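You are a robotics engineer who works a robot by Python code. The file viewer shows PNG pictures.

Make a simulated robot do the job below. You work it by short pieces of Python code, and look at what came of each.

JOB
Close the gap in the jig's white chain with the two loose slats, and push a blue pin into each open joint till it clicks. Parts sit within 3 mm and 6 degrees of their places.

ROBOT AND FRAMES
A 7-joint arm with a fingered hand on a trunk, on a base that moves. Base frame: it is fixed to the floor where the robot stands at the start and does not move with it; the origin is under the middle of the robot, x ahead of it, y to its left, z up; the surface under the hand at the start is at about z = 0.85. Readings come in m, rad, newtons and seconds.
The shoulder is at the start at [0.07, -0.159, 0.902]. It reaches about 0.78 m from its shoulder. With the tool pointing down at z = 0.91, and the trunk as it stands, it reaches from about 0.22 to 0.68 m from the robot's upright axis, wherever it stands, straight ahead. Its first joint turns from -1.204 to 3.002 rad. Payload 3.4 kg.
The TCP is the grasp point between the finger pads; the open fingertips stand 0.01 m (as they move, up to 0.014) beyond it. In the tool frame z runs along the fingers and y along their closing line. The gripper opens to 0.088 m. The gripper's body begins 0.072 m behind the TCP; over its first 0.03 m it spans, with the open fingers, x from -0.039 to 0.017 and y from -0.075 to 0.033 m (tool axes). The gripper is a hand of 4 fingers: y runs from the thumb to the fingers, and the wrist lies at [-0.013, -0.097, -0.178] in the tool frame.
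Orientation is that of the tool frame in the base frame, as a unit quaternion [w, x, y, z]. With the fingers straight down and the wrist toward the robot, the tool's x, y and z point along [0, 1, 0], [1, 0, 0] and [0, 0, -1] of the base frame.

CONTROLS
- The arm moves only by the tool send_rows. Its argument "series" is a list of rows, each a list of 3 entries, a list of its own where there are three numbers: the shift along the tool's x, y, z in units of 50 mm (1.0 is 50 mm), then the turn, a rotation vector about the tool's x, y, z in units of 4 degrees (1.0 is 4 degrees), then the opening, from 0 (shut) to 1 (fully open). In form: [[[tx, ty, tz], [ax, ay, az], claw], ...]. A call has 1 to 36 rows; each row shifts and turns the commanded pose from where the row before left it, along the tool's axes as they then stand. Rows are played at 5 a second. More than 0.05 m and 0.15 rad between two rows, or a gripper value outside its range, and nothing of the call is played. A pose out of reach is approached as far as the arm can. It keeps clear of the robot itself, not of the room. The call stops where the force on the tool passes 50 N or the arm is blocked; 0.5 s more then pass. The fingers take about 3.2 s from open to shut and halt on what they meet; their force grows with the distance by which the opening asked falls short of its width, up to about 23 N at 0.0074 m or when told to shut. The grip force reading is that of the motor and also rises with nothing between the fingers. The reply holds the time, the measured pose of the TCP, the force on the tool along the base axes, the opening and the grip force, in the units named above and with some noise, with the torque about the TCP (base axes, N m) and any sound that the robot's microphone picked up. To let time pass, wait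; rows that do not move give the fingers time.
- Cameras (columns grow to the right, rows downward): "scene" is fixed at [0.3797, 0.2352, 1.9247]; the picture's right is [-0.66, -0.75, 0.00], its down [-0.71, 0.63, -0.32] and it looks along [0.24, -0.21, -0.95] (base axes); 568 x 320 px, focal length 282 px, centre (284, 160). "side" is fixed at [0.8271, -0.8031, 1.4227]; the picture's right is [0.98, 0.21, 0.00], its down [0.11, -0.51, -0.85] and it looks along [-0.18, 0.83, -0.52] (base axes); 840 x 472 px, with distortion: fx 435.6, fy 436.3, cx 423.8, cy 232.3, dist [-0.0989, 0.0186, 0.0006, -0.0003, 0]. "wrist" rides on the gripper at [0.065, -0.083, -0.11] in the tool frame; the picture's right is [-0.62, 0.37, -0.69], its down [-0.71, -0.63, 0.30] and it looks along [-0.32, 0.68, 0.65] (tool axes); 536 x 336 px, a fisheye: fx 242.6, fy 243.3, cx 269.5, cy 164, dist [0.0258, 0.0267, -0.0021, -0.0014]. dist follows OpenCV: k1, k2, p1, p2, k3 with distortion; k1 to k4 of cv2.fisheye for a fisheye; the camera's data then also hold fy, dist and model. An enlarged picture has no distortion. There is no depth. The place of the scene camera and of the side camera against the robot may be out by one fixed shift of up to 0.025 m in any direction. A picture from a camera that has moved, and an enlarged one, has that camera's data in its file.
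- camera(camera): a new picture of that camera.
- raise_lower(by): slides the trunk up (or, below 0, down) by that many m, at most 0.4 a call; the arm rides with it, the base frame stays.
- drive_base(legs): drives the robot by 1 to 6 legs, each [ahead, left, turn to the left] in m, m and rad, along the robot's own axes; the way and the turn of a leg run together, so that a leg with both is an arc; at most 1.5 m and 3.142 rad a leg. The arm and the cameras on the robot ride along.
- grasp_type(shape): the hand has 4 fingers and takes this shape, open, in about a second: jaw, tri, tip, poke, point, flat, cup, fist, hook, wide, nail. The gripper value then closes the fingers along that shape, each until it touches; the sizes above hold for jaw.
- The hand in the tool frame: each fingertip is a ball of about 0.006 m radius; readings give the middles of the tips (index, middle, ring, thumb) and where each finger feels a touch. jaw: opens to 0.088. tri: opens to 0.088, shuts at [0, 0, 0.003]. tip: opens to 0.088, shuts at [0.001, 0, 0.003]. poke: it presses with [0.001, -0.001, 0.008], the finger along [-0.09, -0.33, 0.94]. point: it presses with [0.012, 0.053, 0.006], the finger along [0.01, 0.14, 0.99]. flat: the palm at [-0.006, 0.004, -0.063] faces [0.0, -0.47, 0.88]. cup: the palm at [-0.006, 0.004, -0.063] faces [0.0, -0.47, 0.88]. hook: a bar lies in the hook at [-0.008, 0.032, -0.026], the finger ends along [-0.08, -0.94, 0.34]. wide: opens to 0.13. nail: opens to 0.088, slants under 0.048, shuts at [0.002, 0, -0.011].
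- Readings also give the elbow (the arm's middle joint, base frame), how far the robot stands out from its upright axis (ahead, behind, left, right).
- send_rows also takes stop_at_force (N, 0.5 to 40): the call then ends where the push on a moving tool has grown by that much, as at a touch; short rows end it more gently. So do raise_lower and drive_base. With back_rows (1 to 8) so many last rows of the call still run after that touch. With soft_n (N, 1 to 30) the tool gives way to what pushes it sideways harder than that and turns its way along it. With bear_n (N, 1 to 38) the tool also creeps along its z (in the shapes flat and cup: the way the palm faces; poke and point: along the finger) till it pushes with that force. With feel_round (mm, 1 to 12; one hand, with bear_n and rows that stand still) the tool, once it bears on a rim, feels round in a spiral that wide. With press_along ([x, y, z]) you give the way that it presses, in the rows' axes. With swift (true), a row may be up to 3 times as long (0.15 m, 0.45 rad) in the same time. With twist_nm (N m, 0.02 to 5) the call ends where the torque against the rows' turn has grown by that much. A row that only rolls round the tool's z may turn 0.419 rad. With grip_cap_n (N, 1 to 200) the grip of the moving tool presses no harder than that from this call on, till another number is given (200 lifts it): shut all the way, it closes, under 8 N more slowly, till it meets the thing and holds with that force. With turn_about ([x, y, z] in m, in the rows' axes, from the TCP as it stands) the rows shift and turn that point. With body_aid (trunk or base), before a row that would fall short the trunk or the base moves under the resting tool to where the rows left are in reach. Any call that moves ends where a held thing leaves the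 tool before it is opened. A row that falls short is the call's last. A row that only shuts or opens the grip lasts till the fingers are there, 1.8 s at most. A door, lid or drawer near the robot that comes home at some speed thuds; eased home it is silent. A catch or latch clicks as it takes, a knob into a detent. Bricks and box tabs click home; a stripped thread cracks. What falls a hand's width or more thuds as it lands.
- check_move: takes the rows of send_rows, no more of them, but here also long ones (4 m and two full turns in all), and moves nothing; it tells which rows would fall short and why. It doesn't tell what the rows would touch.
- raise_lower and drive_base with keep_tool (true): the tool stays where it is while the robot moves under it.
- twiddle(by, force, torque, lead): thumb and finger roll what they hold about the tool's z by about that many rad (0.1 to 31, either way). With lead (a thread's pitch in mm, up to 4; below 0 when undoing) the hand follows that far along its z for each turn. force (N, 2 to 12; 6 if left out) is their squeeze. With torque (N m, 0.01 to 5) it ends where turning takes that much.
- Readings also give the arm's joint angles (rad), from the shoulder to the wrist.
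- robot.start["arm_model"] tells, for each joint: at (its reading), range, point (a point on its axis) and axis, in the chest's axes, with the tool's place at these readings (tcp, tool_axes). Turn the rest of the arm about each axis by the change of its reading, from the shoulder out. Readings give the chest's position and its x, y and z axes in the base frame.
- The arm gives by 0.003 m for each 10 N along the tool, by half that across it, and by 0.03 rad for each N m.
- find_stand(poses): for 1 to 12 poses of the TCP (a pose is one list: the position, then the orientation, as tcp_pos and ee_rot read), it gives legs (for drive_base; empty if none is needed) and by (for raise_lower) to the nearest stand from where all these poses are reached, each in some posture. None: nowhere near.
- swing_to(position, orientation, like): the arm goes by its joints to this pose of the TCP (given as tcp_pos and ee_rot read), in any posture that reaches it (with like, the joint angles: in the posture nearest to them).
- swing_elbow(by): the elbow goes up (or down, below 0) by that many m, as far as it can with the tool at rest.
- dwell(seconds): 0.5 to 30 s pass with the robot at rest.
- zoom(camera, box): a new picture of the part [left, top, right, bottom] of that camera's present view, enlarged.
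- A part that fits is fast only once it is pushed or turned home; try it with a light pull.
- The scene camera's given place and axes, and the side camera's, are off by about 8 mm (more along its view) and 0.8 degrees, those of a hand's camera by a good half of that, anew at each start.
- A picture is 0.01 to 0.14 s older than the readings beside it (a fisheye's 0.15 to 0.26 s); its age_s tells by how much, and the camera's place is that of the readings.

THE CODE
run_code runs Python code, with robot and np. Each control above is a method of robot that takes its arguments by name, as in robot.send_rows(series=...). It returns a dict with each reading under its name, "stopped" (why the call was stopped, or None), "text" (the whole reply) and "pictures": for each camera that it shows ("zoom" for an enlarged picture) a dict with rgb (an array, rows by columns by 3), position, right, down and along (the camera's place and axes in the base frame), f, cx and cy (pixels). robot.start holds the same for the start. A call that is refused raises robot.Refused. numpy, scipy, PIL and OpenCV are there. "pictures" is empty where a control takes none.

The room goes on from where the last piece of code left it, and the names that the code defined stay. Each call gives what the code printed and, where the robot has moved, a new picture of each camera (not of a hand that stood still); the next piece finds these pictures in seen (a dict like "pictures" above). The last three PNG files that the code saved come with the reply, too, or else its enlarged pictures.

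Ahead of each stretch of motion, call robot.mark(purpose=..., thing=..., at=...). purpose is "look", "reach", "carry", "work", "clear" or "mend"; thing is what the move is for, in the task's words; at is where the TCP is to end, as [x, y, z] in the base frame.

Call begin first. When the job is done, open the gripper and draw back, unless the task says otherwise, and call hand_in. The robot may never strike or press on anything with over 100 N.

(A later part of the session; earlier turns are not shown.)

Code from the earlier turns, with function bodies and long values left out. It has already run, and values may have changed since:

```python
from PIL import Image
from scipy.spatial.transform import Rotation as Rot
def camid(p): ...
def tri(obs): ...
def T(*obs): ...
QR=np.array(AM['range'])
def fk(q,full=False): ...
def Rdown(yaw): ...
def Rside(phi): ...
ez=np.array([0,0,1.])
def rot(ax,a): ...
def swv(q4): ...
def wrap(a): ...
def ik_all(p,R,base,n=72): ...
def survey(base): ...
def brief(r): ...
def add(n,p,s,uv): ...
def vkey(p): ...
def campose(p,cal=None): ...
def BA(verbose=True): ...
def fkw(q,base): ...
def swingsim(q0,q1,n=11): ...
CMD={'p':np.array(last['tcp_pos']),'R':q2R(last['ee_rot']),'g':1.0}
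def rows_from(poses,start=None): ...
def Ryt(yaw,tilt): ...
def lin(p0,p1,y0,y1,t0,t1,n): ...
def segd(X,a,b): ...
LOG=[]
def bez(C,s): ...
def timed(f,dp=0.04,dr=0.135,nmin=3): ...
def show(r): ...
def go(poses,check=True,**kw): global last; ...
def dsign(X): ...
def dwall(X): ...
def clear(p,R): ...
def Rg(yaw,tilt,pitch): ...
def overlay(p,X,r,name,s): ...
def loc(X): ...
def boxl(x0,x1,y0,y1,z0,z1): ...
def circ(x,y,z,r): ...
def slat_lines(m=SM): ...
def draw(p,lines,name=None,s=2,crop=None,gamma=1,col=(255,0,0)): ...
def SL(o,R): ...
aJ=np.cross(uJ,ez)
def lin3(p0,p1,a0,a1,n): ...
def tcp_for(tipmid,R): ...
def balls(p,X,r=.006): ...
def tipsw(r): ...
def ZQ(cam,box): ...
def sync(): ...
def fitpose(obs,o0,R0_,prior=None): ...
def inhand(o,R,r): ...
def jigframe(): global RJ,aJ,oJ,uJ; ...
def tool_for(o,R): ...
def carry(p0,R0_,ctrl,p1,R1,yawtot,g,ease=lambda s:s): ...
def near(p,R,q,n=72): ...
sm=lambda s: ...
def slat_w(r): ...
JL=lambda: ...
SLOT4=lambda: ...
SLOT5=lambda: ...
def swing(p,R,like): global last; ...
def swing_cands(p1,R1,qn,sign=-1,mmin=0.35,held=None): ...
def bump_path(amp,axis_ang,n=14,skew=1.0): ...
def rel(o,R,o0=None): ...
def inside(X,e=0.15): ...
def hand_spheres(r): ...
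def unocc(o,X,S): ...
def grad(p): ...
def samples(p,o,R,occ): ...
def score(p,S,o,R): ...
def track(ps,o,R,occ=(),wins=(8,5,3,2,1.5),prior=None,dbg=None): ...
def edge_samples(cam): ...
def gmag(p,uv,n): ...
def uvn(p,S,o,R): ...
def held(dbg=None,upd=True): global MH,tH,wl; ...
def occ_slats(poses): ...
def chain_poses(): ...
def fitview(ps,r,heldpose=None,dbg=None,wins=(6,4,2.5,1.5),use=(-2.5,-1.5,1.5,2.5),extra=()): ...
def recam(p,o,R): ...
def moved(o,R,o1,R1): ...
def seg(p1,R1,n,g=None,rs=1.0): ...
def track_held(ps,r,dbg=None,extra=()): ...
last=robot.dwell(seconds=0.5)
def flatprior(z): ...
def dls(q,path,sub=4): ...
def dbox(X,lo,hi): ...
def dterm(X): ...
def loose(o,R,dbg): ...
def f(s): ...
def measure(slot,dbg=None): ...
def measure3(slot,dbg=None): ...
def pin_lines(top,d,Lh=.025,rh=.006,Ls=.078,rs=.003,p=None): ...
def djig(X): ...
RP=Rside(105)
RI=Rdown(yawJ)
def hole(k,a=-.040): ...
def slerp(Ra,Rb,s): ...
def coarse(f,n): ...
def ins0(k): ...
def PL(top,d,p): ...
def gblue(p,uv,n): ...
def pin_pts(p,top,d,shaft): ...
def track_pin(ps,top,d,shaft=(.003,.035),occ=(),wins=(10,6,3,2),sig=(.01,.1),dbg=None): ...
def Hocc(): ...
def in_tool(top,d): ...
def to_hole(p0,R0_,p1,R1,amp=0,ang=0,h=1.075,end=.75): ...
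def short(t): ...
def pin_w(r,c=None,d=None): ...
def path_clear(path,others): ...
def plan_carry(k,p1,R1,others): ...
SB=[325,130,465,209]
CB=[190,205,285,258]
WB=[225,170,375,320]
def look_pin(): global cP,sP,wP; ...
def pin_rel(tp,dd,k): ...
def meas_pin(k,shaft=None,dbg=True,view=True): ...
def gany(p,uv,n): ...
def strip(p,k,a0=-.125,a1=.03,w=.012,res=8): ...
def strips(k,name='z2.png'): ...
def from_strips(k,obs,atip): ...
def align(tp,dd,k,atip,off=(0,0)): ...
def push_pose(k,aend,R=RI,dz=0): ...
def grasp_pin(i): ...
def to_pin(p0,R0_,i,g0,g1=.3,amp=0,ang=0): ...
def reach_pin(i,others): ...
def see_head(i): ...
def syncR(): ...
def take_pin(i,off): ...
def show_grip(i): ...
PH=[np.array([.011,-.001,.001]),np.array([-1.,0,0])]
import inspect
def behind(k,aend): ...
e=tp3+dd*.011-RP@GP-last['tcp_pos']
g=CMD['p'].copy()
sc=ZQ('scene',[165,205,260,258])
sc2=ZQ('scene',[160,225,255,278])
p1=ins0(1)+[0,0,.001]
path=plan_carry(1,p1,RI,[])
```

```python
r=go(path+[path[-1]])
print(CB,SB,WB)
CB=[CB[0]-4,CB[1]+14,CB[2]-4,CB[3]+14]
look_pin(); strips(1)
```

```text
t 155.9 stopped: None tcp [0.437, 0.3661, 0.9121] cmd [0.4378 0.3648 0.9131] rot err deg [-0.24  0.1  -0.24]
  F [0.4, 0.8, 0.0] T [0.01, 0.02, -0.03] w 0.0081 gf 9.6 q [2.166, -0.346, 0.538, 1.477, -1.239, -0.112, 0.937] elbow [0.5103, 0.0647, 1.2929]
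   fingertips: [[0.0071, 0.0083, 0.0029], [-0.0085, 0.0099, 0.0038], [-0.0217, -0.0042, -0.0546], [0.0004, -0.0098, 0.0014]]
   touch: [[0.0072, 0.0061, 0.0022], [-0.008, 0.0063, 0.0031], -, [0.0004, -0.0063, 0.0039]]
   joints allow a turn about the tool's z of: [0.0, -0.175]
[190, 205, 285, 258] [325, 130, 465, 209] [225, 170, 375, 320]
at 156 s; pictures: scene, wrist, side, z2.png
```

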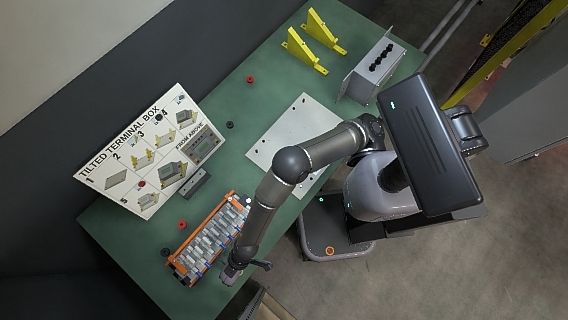

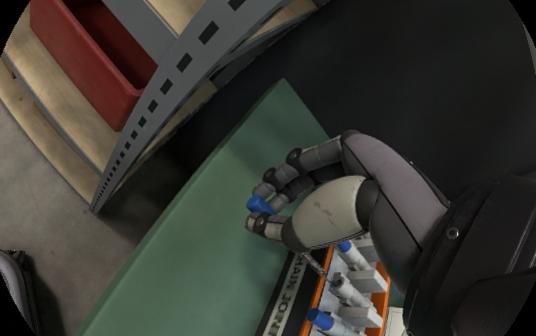

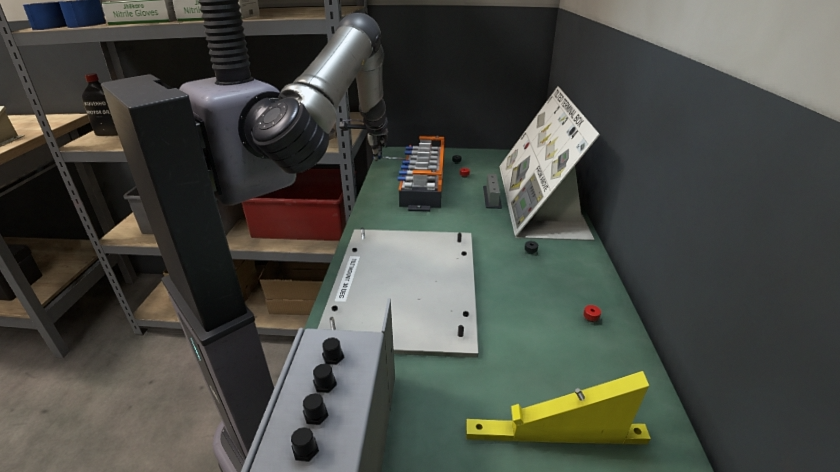

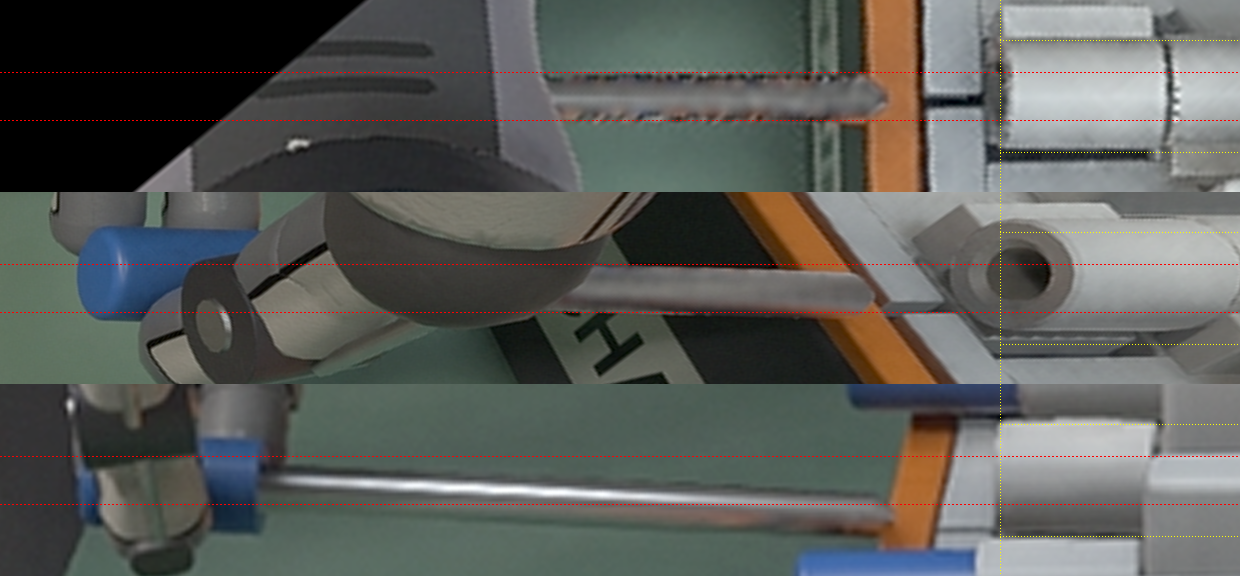

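```python
tp,dd=from_strips(1,[(0,570,97,93.5),(0,860,99.5,93.5),(1,105,273.5,274.5),(1,620,290,274.5),(1,850,294,274.5),(2,265,486,477.5),(2,870,516.5,477.5)],872)
print(PH)
p1,R1=align(tp,dd,1,-.006); print(p1,p1-CMD['p'],np.degrees(Rot.from_matrix(R1@CMD['R'].T).as_rotvec()))
pa,_=align(tp,dd,1,-.013)
S=seg(pa,R1,2)+[(p1,R1,0),(p1,R1,0)]
print(robot.check_move(series=rows_from(S+[(p1+aJ*.045,R1,0)]))['text'])
print(dls(last['joint angles'],S+[(p1+aJ*.02,R1,0),(p1+aJ*.045,R1,0)],2)); print(QR)
```

```text
tip rel hole mm [-16.     0.03  -5.16] head end [-115.86    0.13    0.12] yaw,pitch deg [-0.06 -3.02]
[array([ 0.0133, -0.0013,  0.0029]), array([-0.9987,  0.0033,  0.0505])]
[0.4474 0.3662 0.9137] [0.0096 0.0013 0.0006] [ 0.4531 -2.9907  0.0598]
every row is in reach
fingertips at the last pose, as now bent (base frame): [[0.483, 0.382, 0.91], [0.498, 0.385, 0.911], [0.509, 0.373, 0.97], [0.493, 0.364, 0.911]]
[array([ 2.1937, -0.389 ,  0.5007,  1.4847, -1.2398, -0.0832,  0.9727]), array([ 2.217 , -0.4014,  0.4748,  1.4884, -1.2394, -0.0701,  1.0011]), array([ 2.1997, -0.3962,  0.4825,  1.4826, -1.2535, -0.0829,  0.9799]), array([ 2.1997, -0.3962,  0.4825,  1.4826, -1.2535, -0.0829,  0.9799]), array([ 2.1508, -0.3091,  0.5099,  1.4641, -1.2756, -0.1216,  0.8992]), array([ 2.088 , -0.2001,  0.5576,  1.4337, -1.2848, -0.1771,  0.7755])]
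[[-1.1519  2.9671]
 [-0.4014  2.5656]
 [-2.5656  2.5656]
 [ 0.0349  2.5133]
 [-2.8623  2.8623]
 [-2.0071  2.0071]
 [-3.002   3.002 ]]
at 156 s; pictures: scene, wrist, side
```

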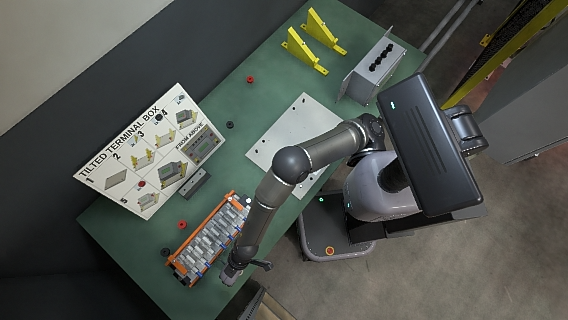

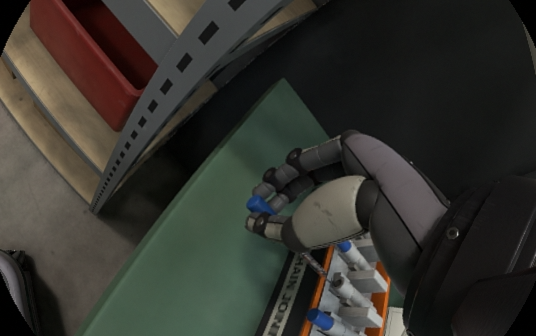

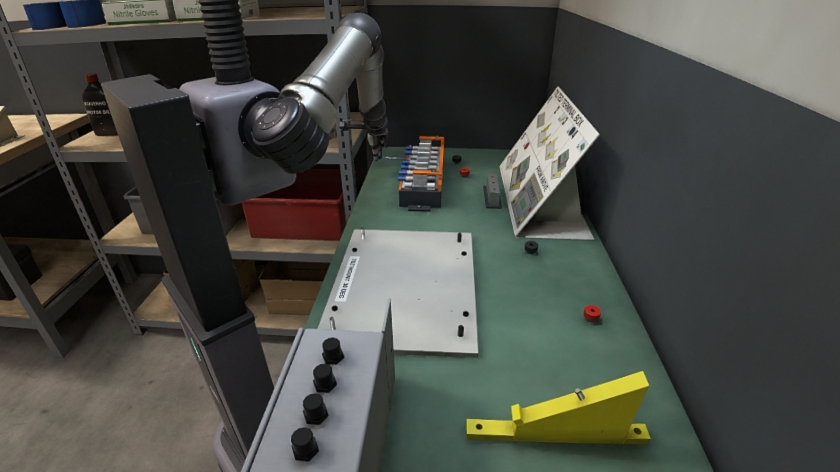

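```python
robot.mark(purpose='work',thing='third blue pin into the last joint',at=(p1+aJ*.044).tolist())
S=seg(p1,R1,3,rs=1.2)
r=go(S+[S[-1]],stop_at_force=3)
look_pin(); strips(1)
```

```text
t 157.7 stopped: None tcp [0.4468, 0.3662, 0.9131] cmd [0.4474 0.3662 0.9137] rot err deg [-0.11  0.03 -0.07]
  F [0.5, 0.7, -0.3] T [0.0, 0.02, -0.01] w 0.0082 gf 10.1 q [1.997, -0.127, 0.785, 1.484, -1.726, -0.403, 1.086] elbow [0.5721, 0.0609, 1.2659]
   fingertips: [[0.0071, 0.0083, 0.0029], [-0.0085, 0.0099, 0.0038], [-0.0217, -0.0042, -0.0546], [0.0004, -0.0098, 0.0014]]
   touch: [[0.0074, 0.0062, 0.0032], [-0.0081, 0.0058, 0.0024], -, [0.0002, -0.0065, 0.0027]]
   joints allow a turn about the tool's z of: [0.873, 0.0]
at 158 s; pictures: scene, wrist, side, z2.png
```

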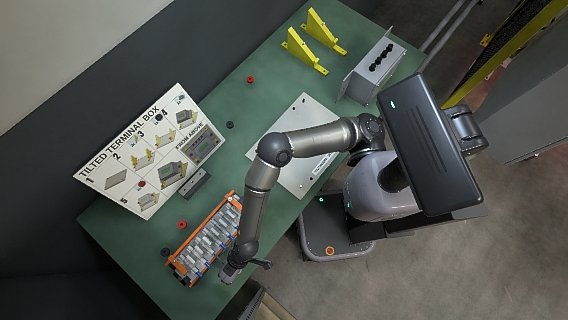

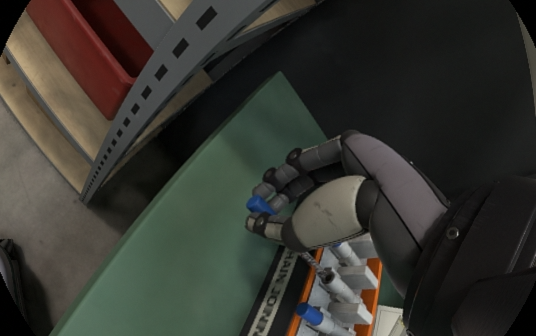

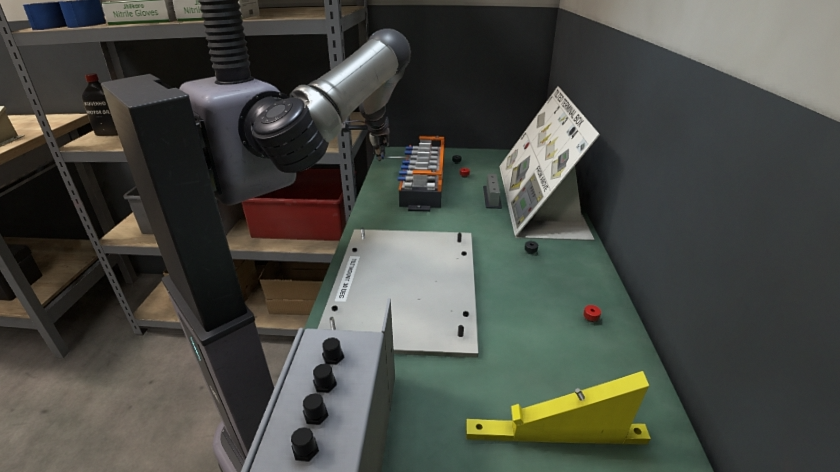

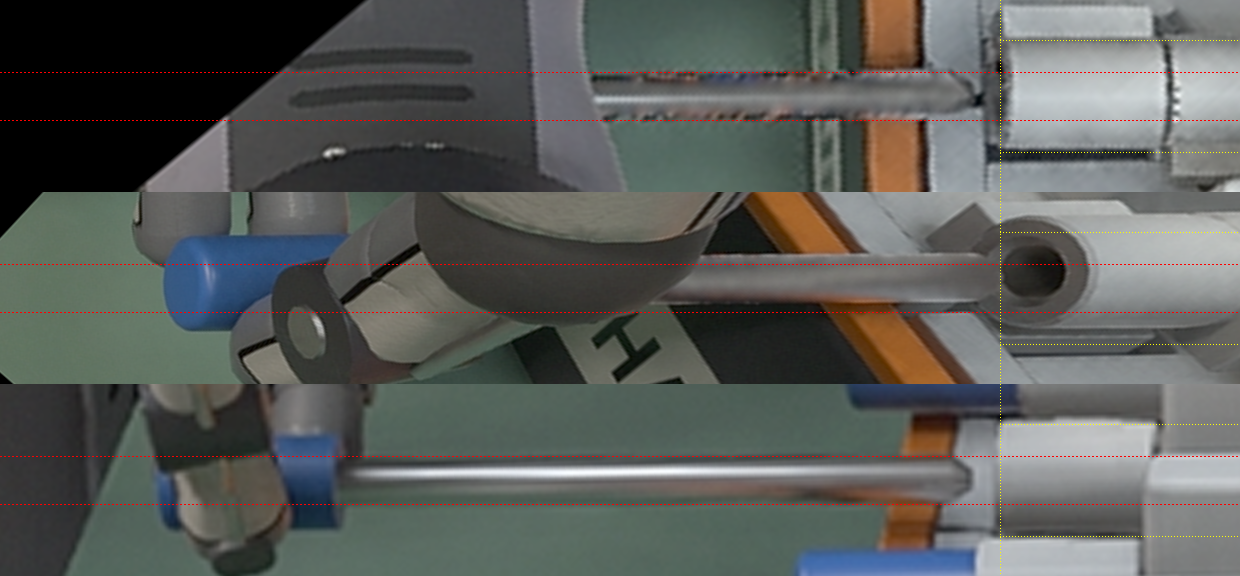

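```python
p1,R1=CMD['p']+[0,0,.0005],CMD['R'].copy()
S=[(p1+aJ*d,R1,0) for d in (.002,.004,.007,.011,.016,.021,.026,.031,.036,.0405,.0405)]
r=go(S,stop_at_force=3.5)
look_pin(); strips(1)
```

```text
t 160.7 stopped: stopped in row 11: the force on the tool changed by as much as was asked; the commanded pose now lies on the row's line, as far along as the tool got tcp [0.4855, 0.3732, 0.9139] cmd [0.4874 0.3722 0.9142] rot err deg [-0.23  0.02  0.04]
  F [-2.3, -0.1, -1.0] T [-0.01, 0.03, 0.01] w 0.0088 gf 10.5 q [1.974, -0.058, 0.766, 1.443, -1.614, -0.372, 0.897] elbow [0.5908, 0.0553, 1.2632]
   fingertips: [[0.0075, 0.0102, 0.0032], [-0.0085, 0.0099, 0.0038], [-0.0217, -0.0042, -0.0546], [0.0004, -0.0098, 0.0014]]
   touch: [[0.007, 0.0055, 0.0033], [-0.0077, 0.0065, 0.0027], -, [-0.0003, -0.0061, 0.0017]]
   joints allow a turn about the tool's z of: [1.047, 0.0]
   stopped in row 11: the force on the tool changed by as much as was asked; the commanded pose now lies on the row's line, as far along as the tool got
at 161 s; pictures: scene, wrist, side, z2.png
```

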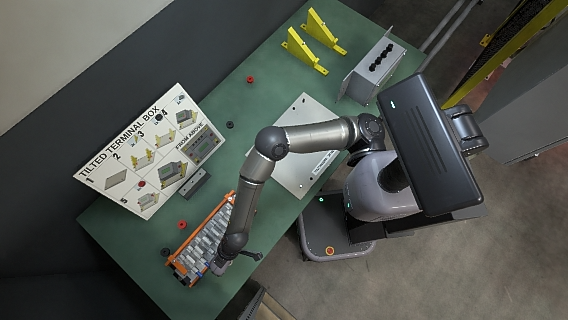

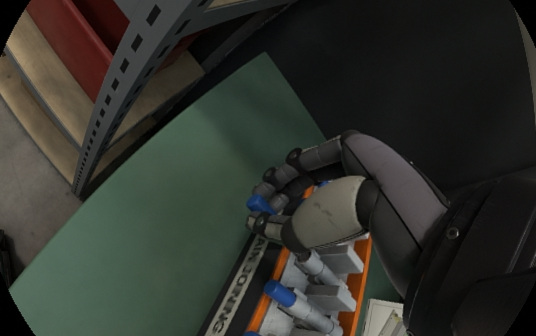

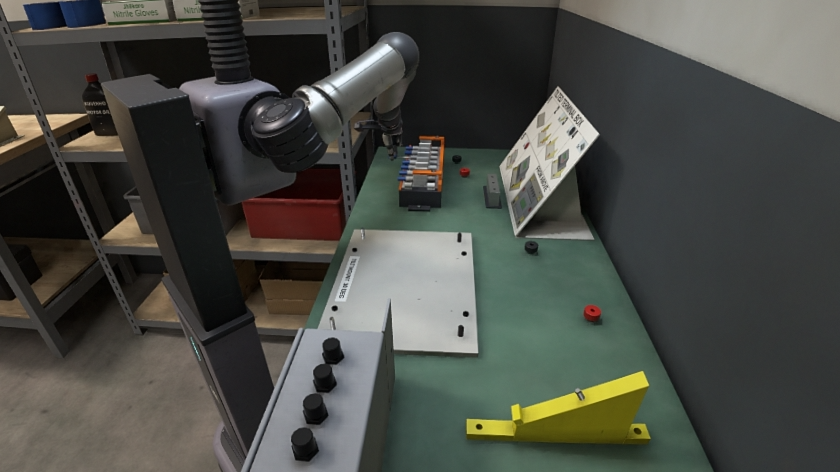

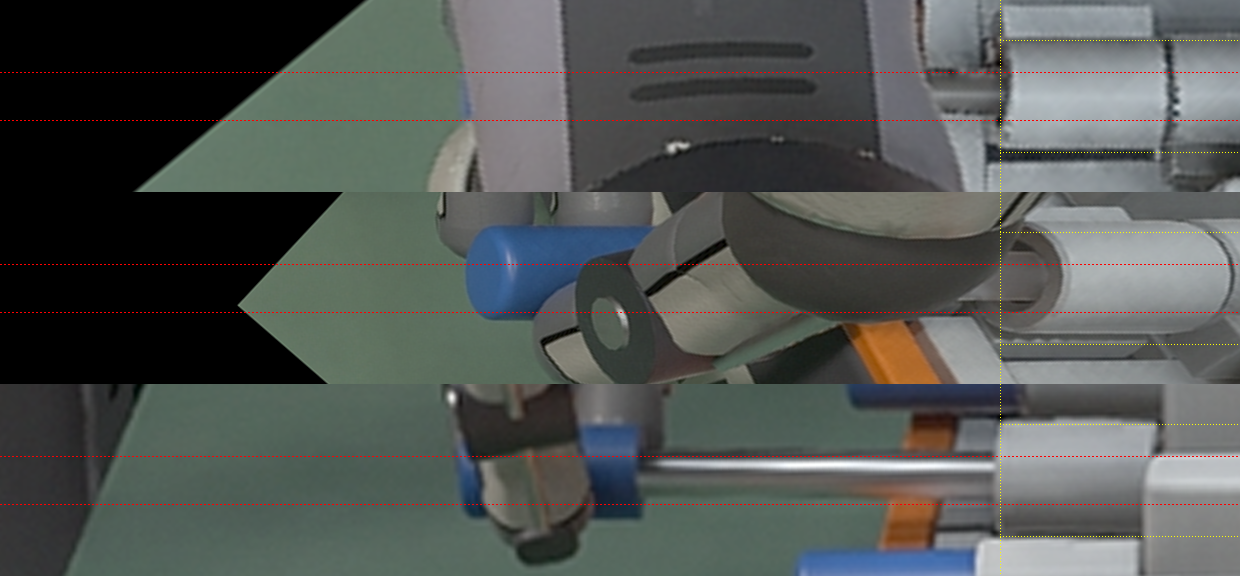

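```python
exec(inspect.getsource(behind).replace("[0,.0025,.0023]","[0,.0030,.0010]").replace("aend-.005","aend-.003"))
r=behind(1,-.1075)
look_pin(); strips(1)
```

```text
[-0.0315 -0.0041 -0.0003]
t 164.2 stopped: None tcp [0.4548, 0.365, 0.9147] cmd [0.455  0.3644 0.9136] rot err deg [ 0.24 -0.1  -0.01]
  F [-0.7, -0.1, -0.9] T [-0.01, 0.0, 0.02] w 0.0002 gf 2.8 q [1.997, -0.089, 0.773, 1.494, -1.674, -0.349, 1.038] elbow [0.5828, 0.0575, 1.2693]
   fingertips: [[0.007, 0.0033, 0.0036], [-0.0064, 0.0021, 0.0036], [-0.0207, -0.0059, -0.0474], [-0.0003, -0.0044, 0.0016]]
   joints allow a turn about the tool's z of: [1.047, 0.0]
at 164 s; pictures: scene, wrist, side, z2.png
```

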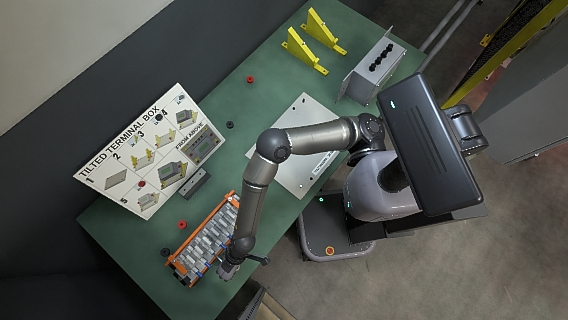

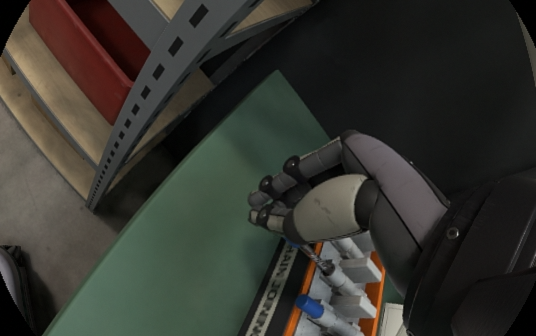

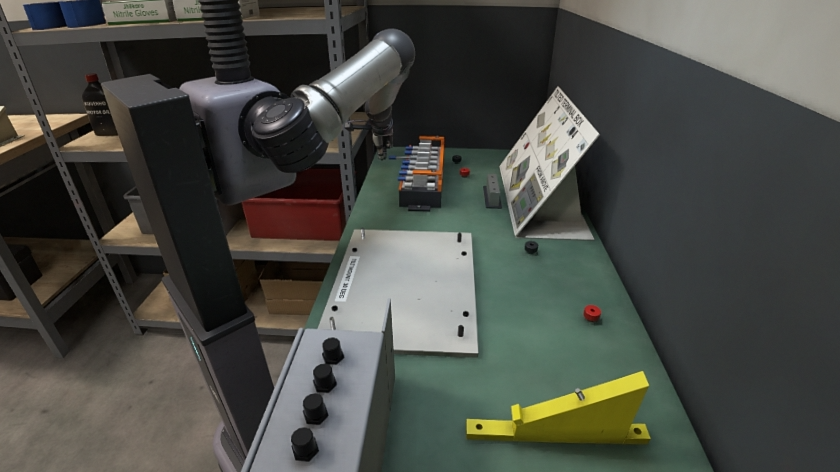

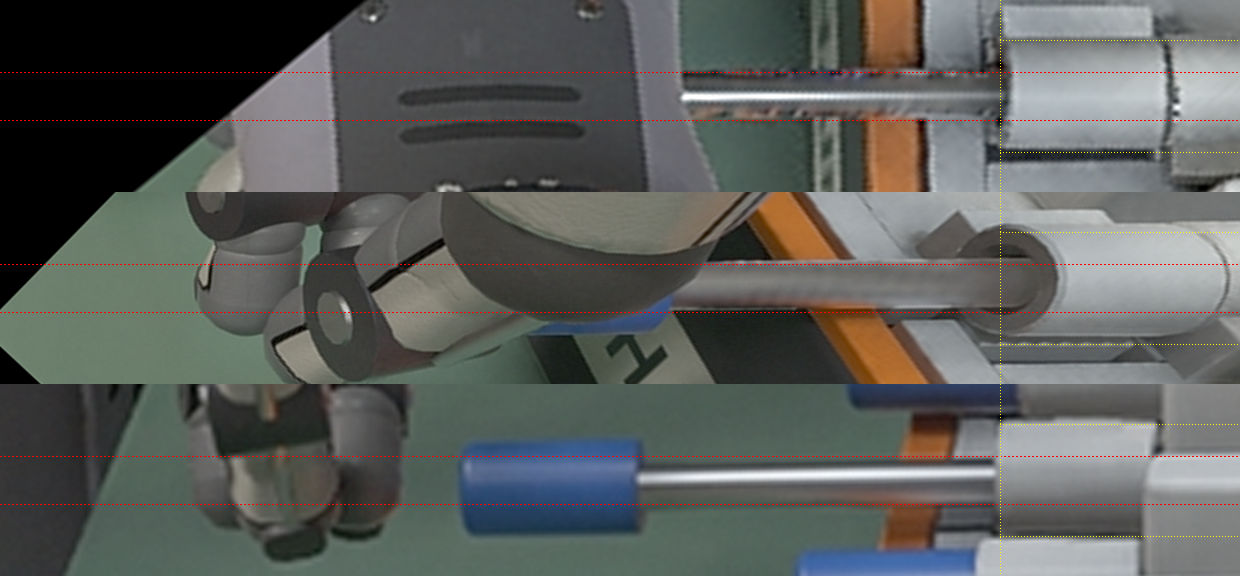

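```python
p0=CMD['p'].copy()
S=[(p0+aJ*d-ez*(.0012-.0005*min(1,d/.04)),RI,0) for d in list(np.arange(.004,.0551,.003))+[.0575,.0595,.061,.062,.062]]
r=go(S,stop_at_force=18); print([l for l in r['text'].split('\n') if 'heard' in l])
look_pin(); strips(1)
```

```text
t 169.0 stopped: None tcp [0.5094, 0.3726, 0.9127] cmd [0.5163 0.3737 0.9129] rot err deg [0.22 0.13 0.33]
  F [-9.1, -2.1, 0.1] T [-0.02, -0.01, 0.03] w 0.0002 gf 2.9 q [1.922, 0.04, 0.794, 1.408, -1.468, -0.351, 0.665] elbow [0.6183, 0.046, 1.2474]
   fingertips: [[0.0068, 0.003, 0.004], [-0.0077, 0.003, 0.0029], [-0.0209, -0.005, -0.0509], [-0.0003, -0.0044, 0.002]]
   touch: [-, [-0.0098, 0.0022, 0.0021], -, -]
   joints allow a turn about the tool's z of: [0.0, 0.0]
   heard: snap
['heard: snap']
at 169 s; pictures: scene, wrist, side, z2.png
```

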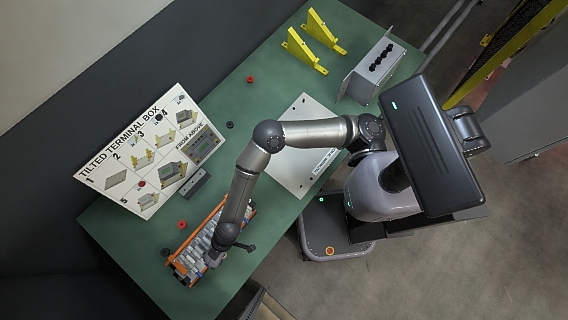

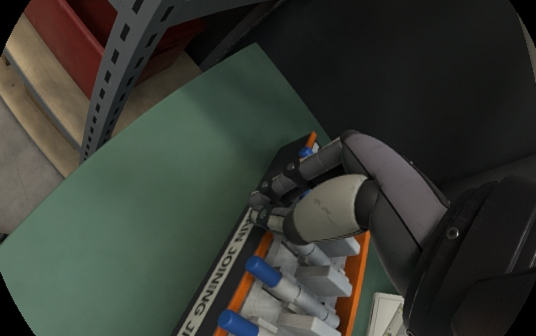

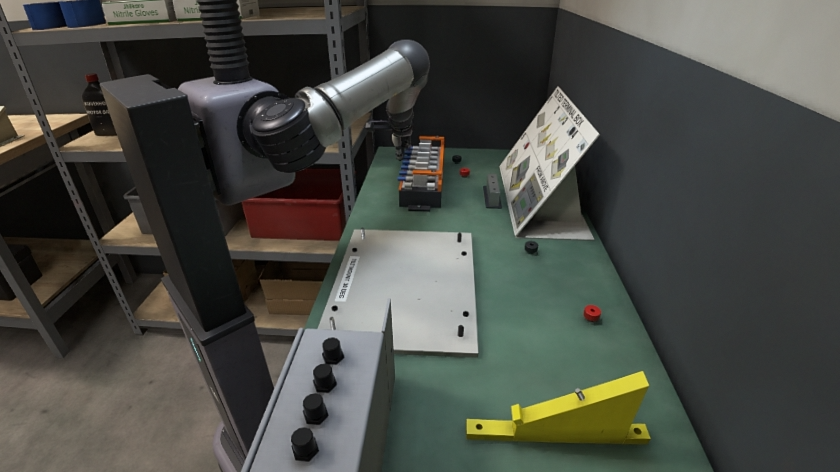

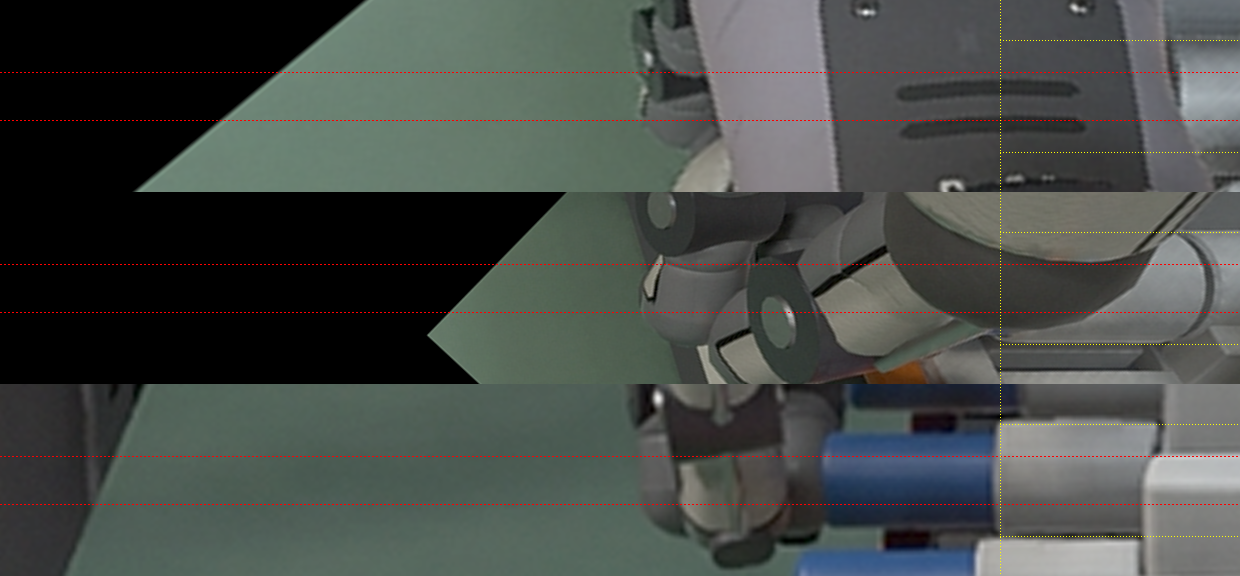

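```python
p0=CMD['p']-aJ*.014+[0,0,.002]; pe=np.array([.44,.345,1.05])
def f(s): return bez([p0,p0-aJ*.03+[0,0,.03],pe-[0,0,.04],pe],s),RI,float(np.clip(2.2*s-.4,0,1))
path=[(p0,RI,0)]+timed(f,dp=.03,dr=.12)
robot.mark(purpose='clear',thing='joined chain',at=pe.tolist())
r=go(path+[path[-1]])
sc=ZQ('scene',[160,220,255,273]); sd=ZQ('side',[360,125,500,204]); draw(sc,[],'z1.png',2); draw(sd,[],'z3.png',1.5)
Image.fromarray(np.vstack([strip(sc,k,-.03,.10) for k in (2,1,0,-1)])).save('z2.png')
```

```text
t 171.3 stopped: None tcp [0.4387, 0.3432, 1.049] cmd [0.44  0.345 1.05 ] rot err deg [ 0.24 -0.1   0.1 ]
  F [0.7, -0.5, 0.2] T [0.02, 0.01, 0.01] w 0.0825 gf 0.1 q [2.238, 0.065, 1.0, 1.623, -1.332, -0.585, 0.756] elbow [0.5968, 0.0119, 1.3331]
   fingertips: [[0.0077, 0.049, 0.0017], [-0.0068, 0.0491, 0.0043], [-0.0218, -0.0059, -0.0473], [-0.0001, -0.0498, 0.0009]]
   joints allow a turn about the tool's z of: [0.698, -1.745]
at 171 s; pictures: scene, wrist, side, z1.png, z3.png, z2.png
```

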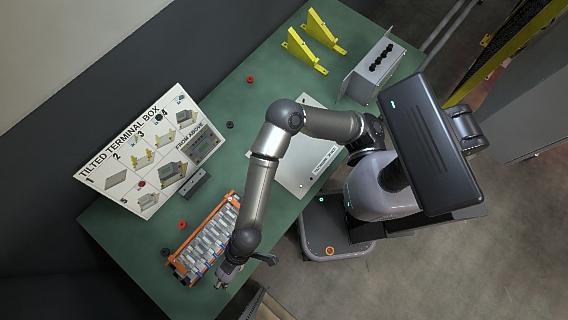

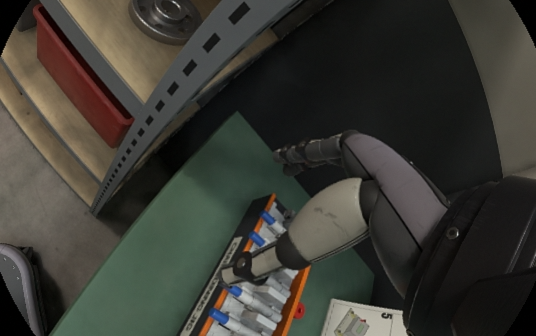

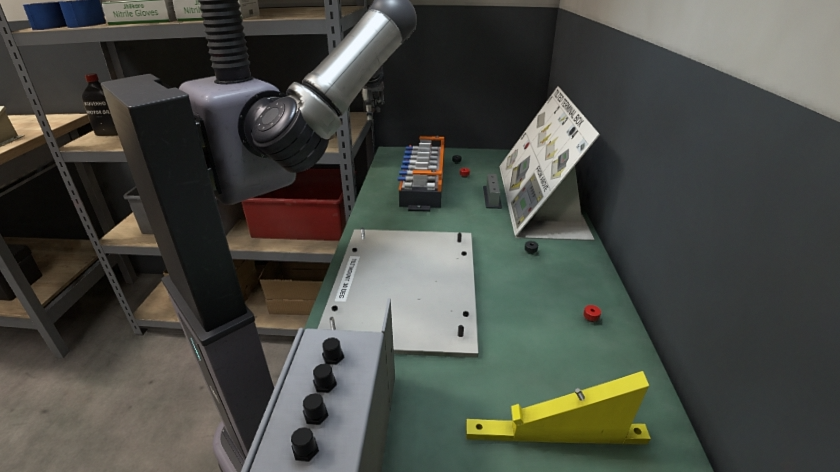

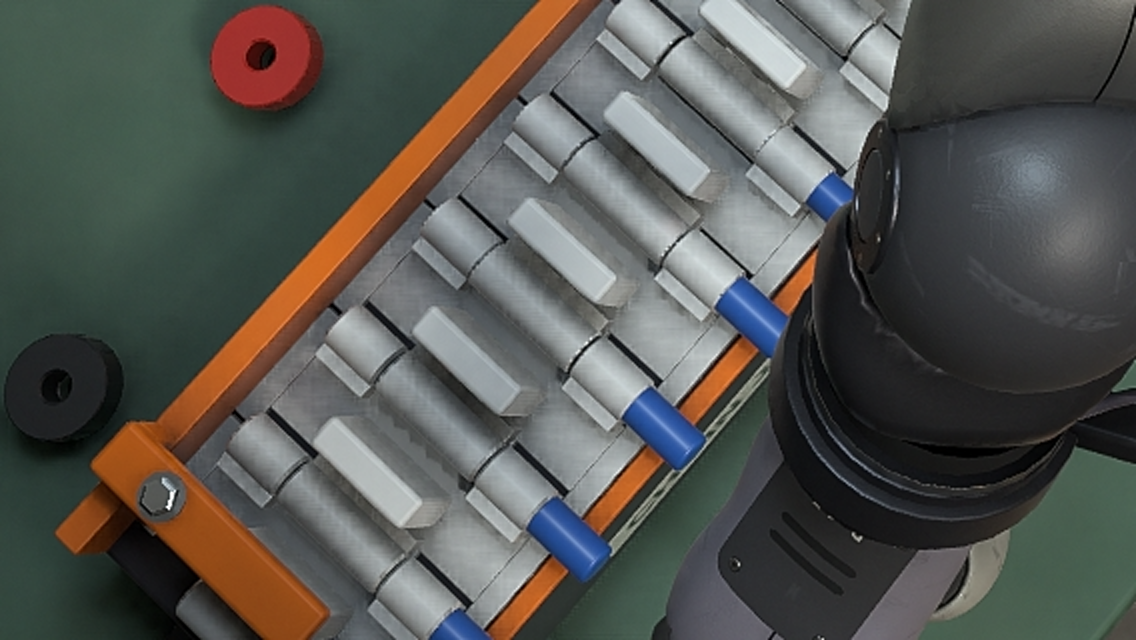

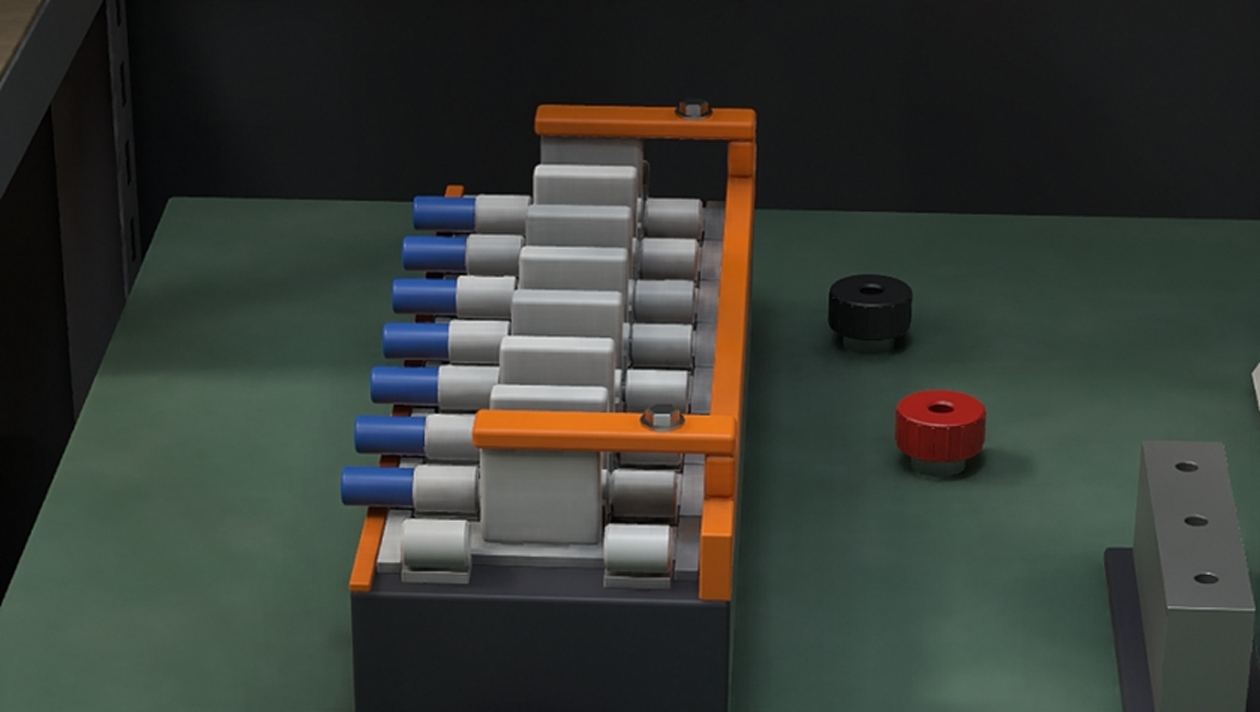

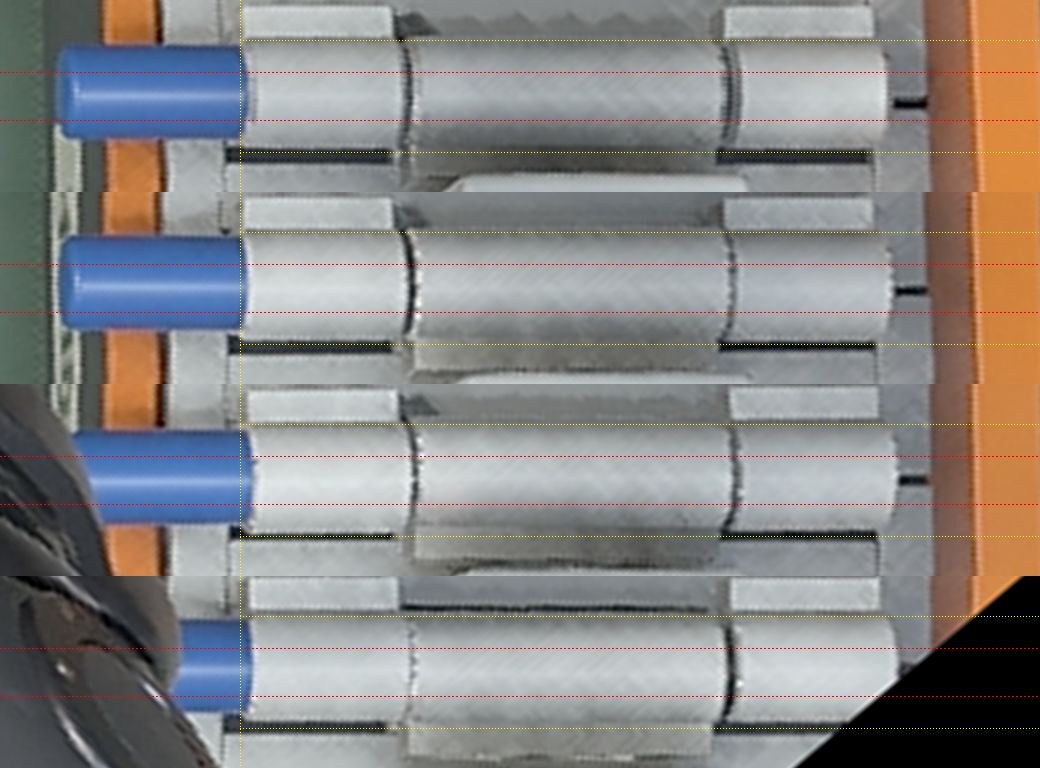

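```python
a=robot.start['pictures']; b={c:robot.camera(camera=c)['pictures'][c] for c in('scene','side')}
Image.fromarray(np.vstack([a['scene']['rgb'],b['scene']['rgb']]).astype(np.uint8)).resize((1136,1280),Image.LANCZOS).save('z1.png')
Image.fromarray(np.vstack([a['side']['rgb'],b['side']['rgb']]).astype(np.uint8)).save('z2.png')
print([ (i,l) for i,L in enumerate(LOG) for l in L['text'].split('\n') if 'heard' in l])
```

```text
[(33, 'heard: snap'), (45, 'heard: snap'), (54, 'heard: snap')]
at 171 s; pictures: z1.png, z2.png
```

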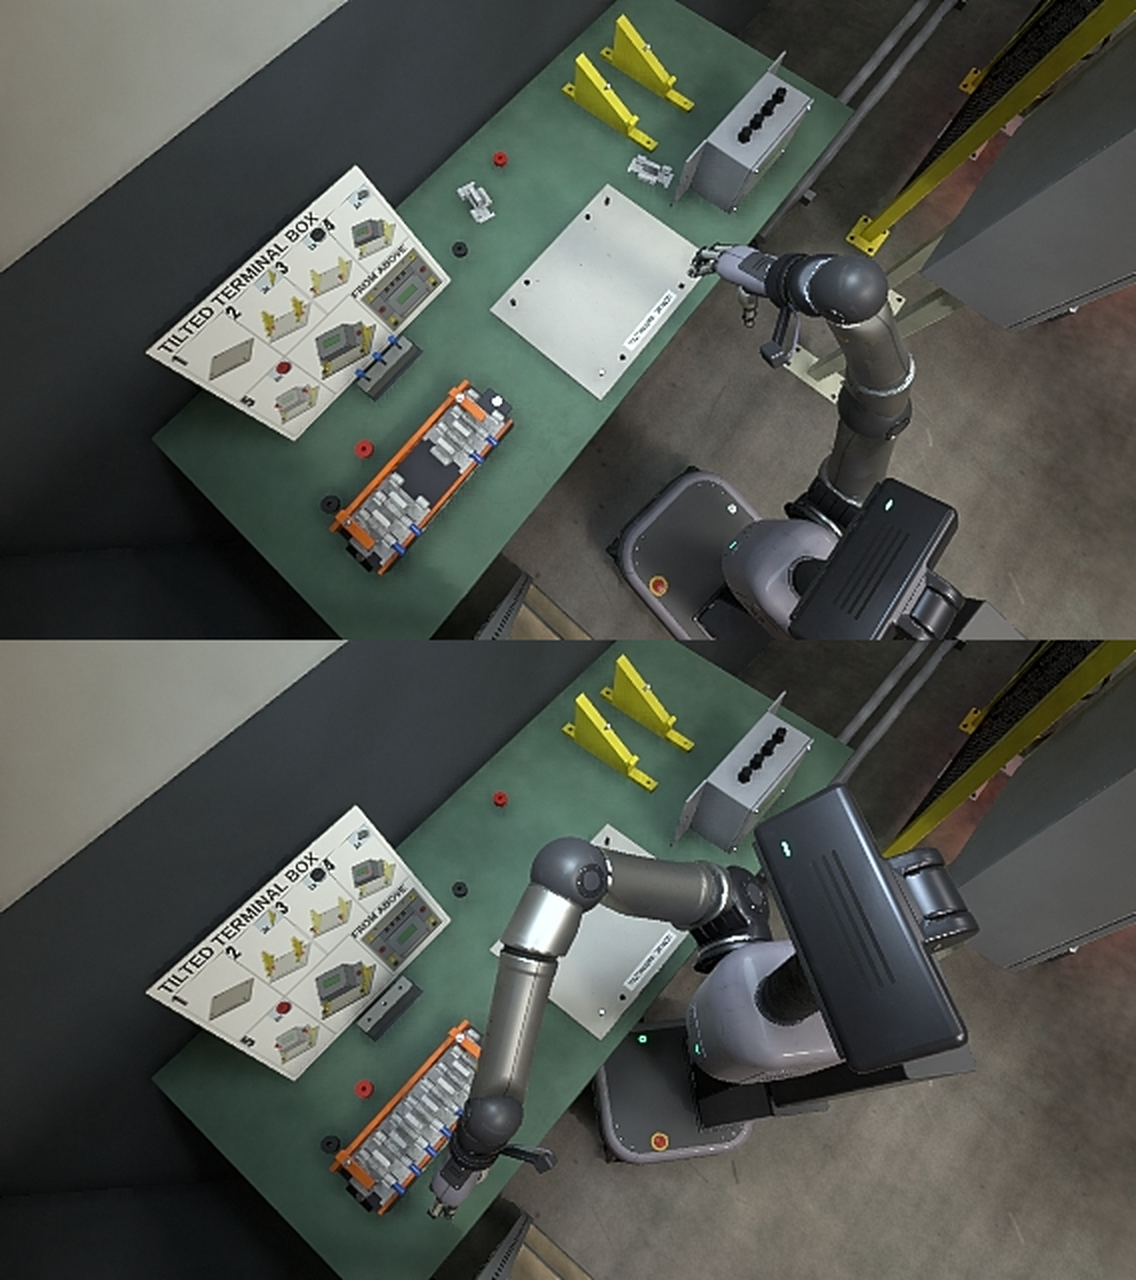

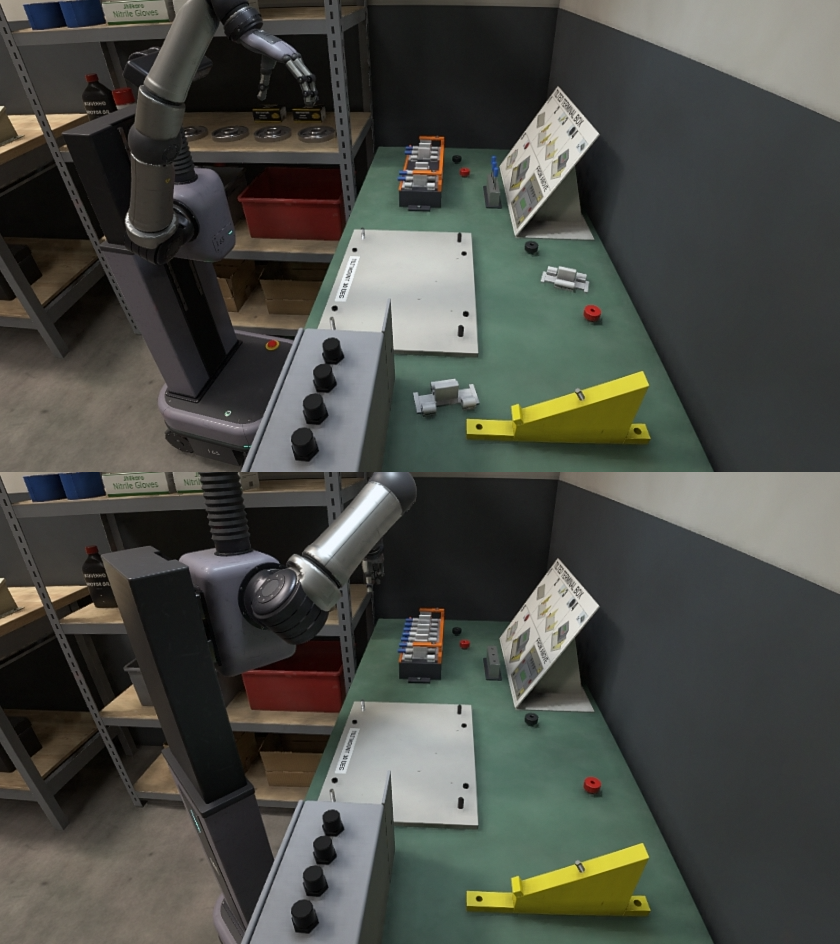

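Request:
hand_in()

```text
Handed in.
```

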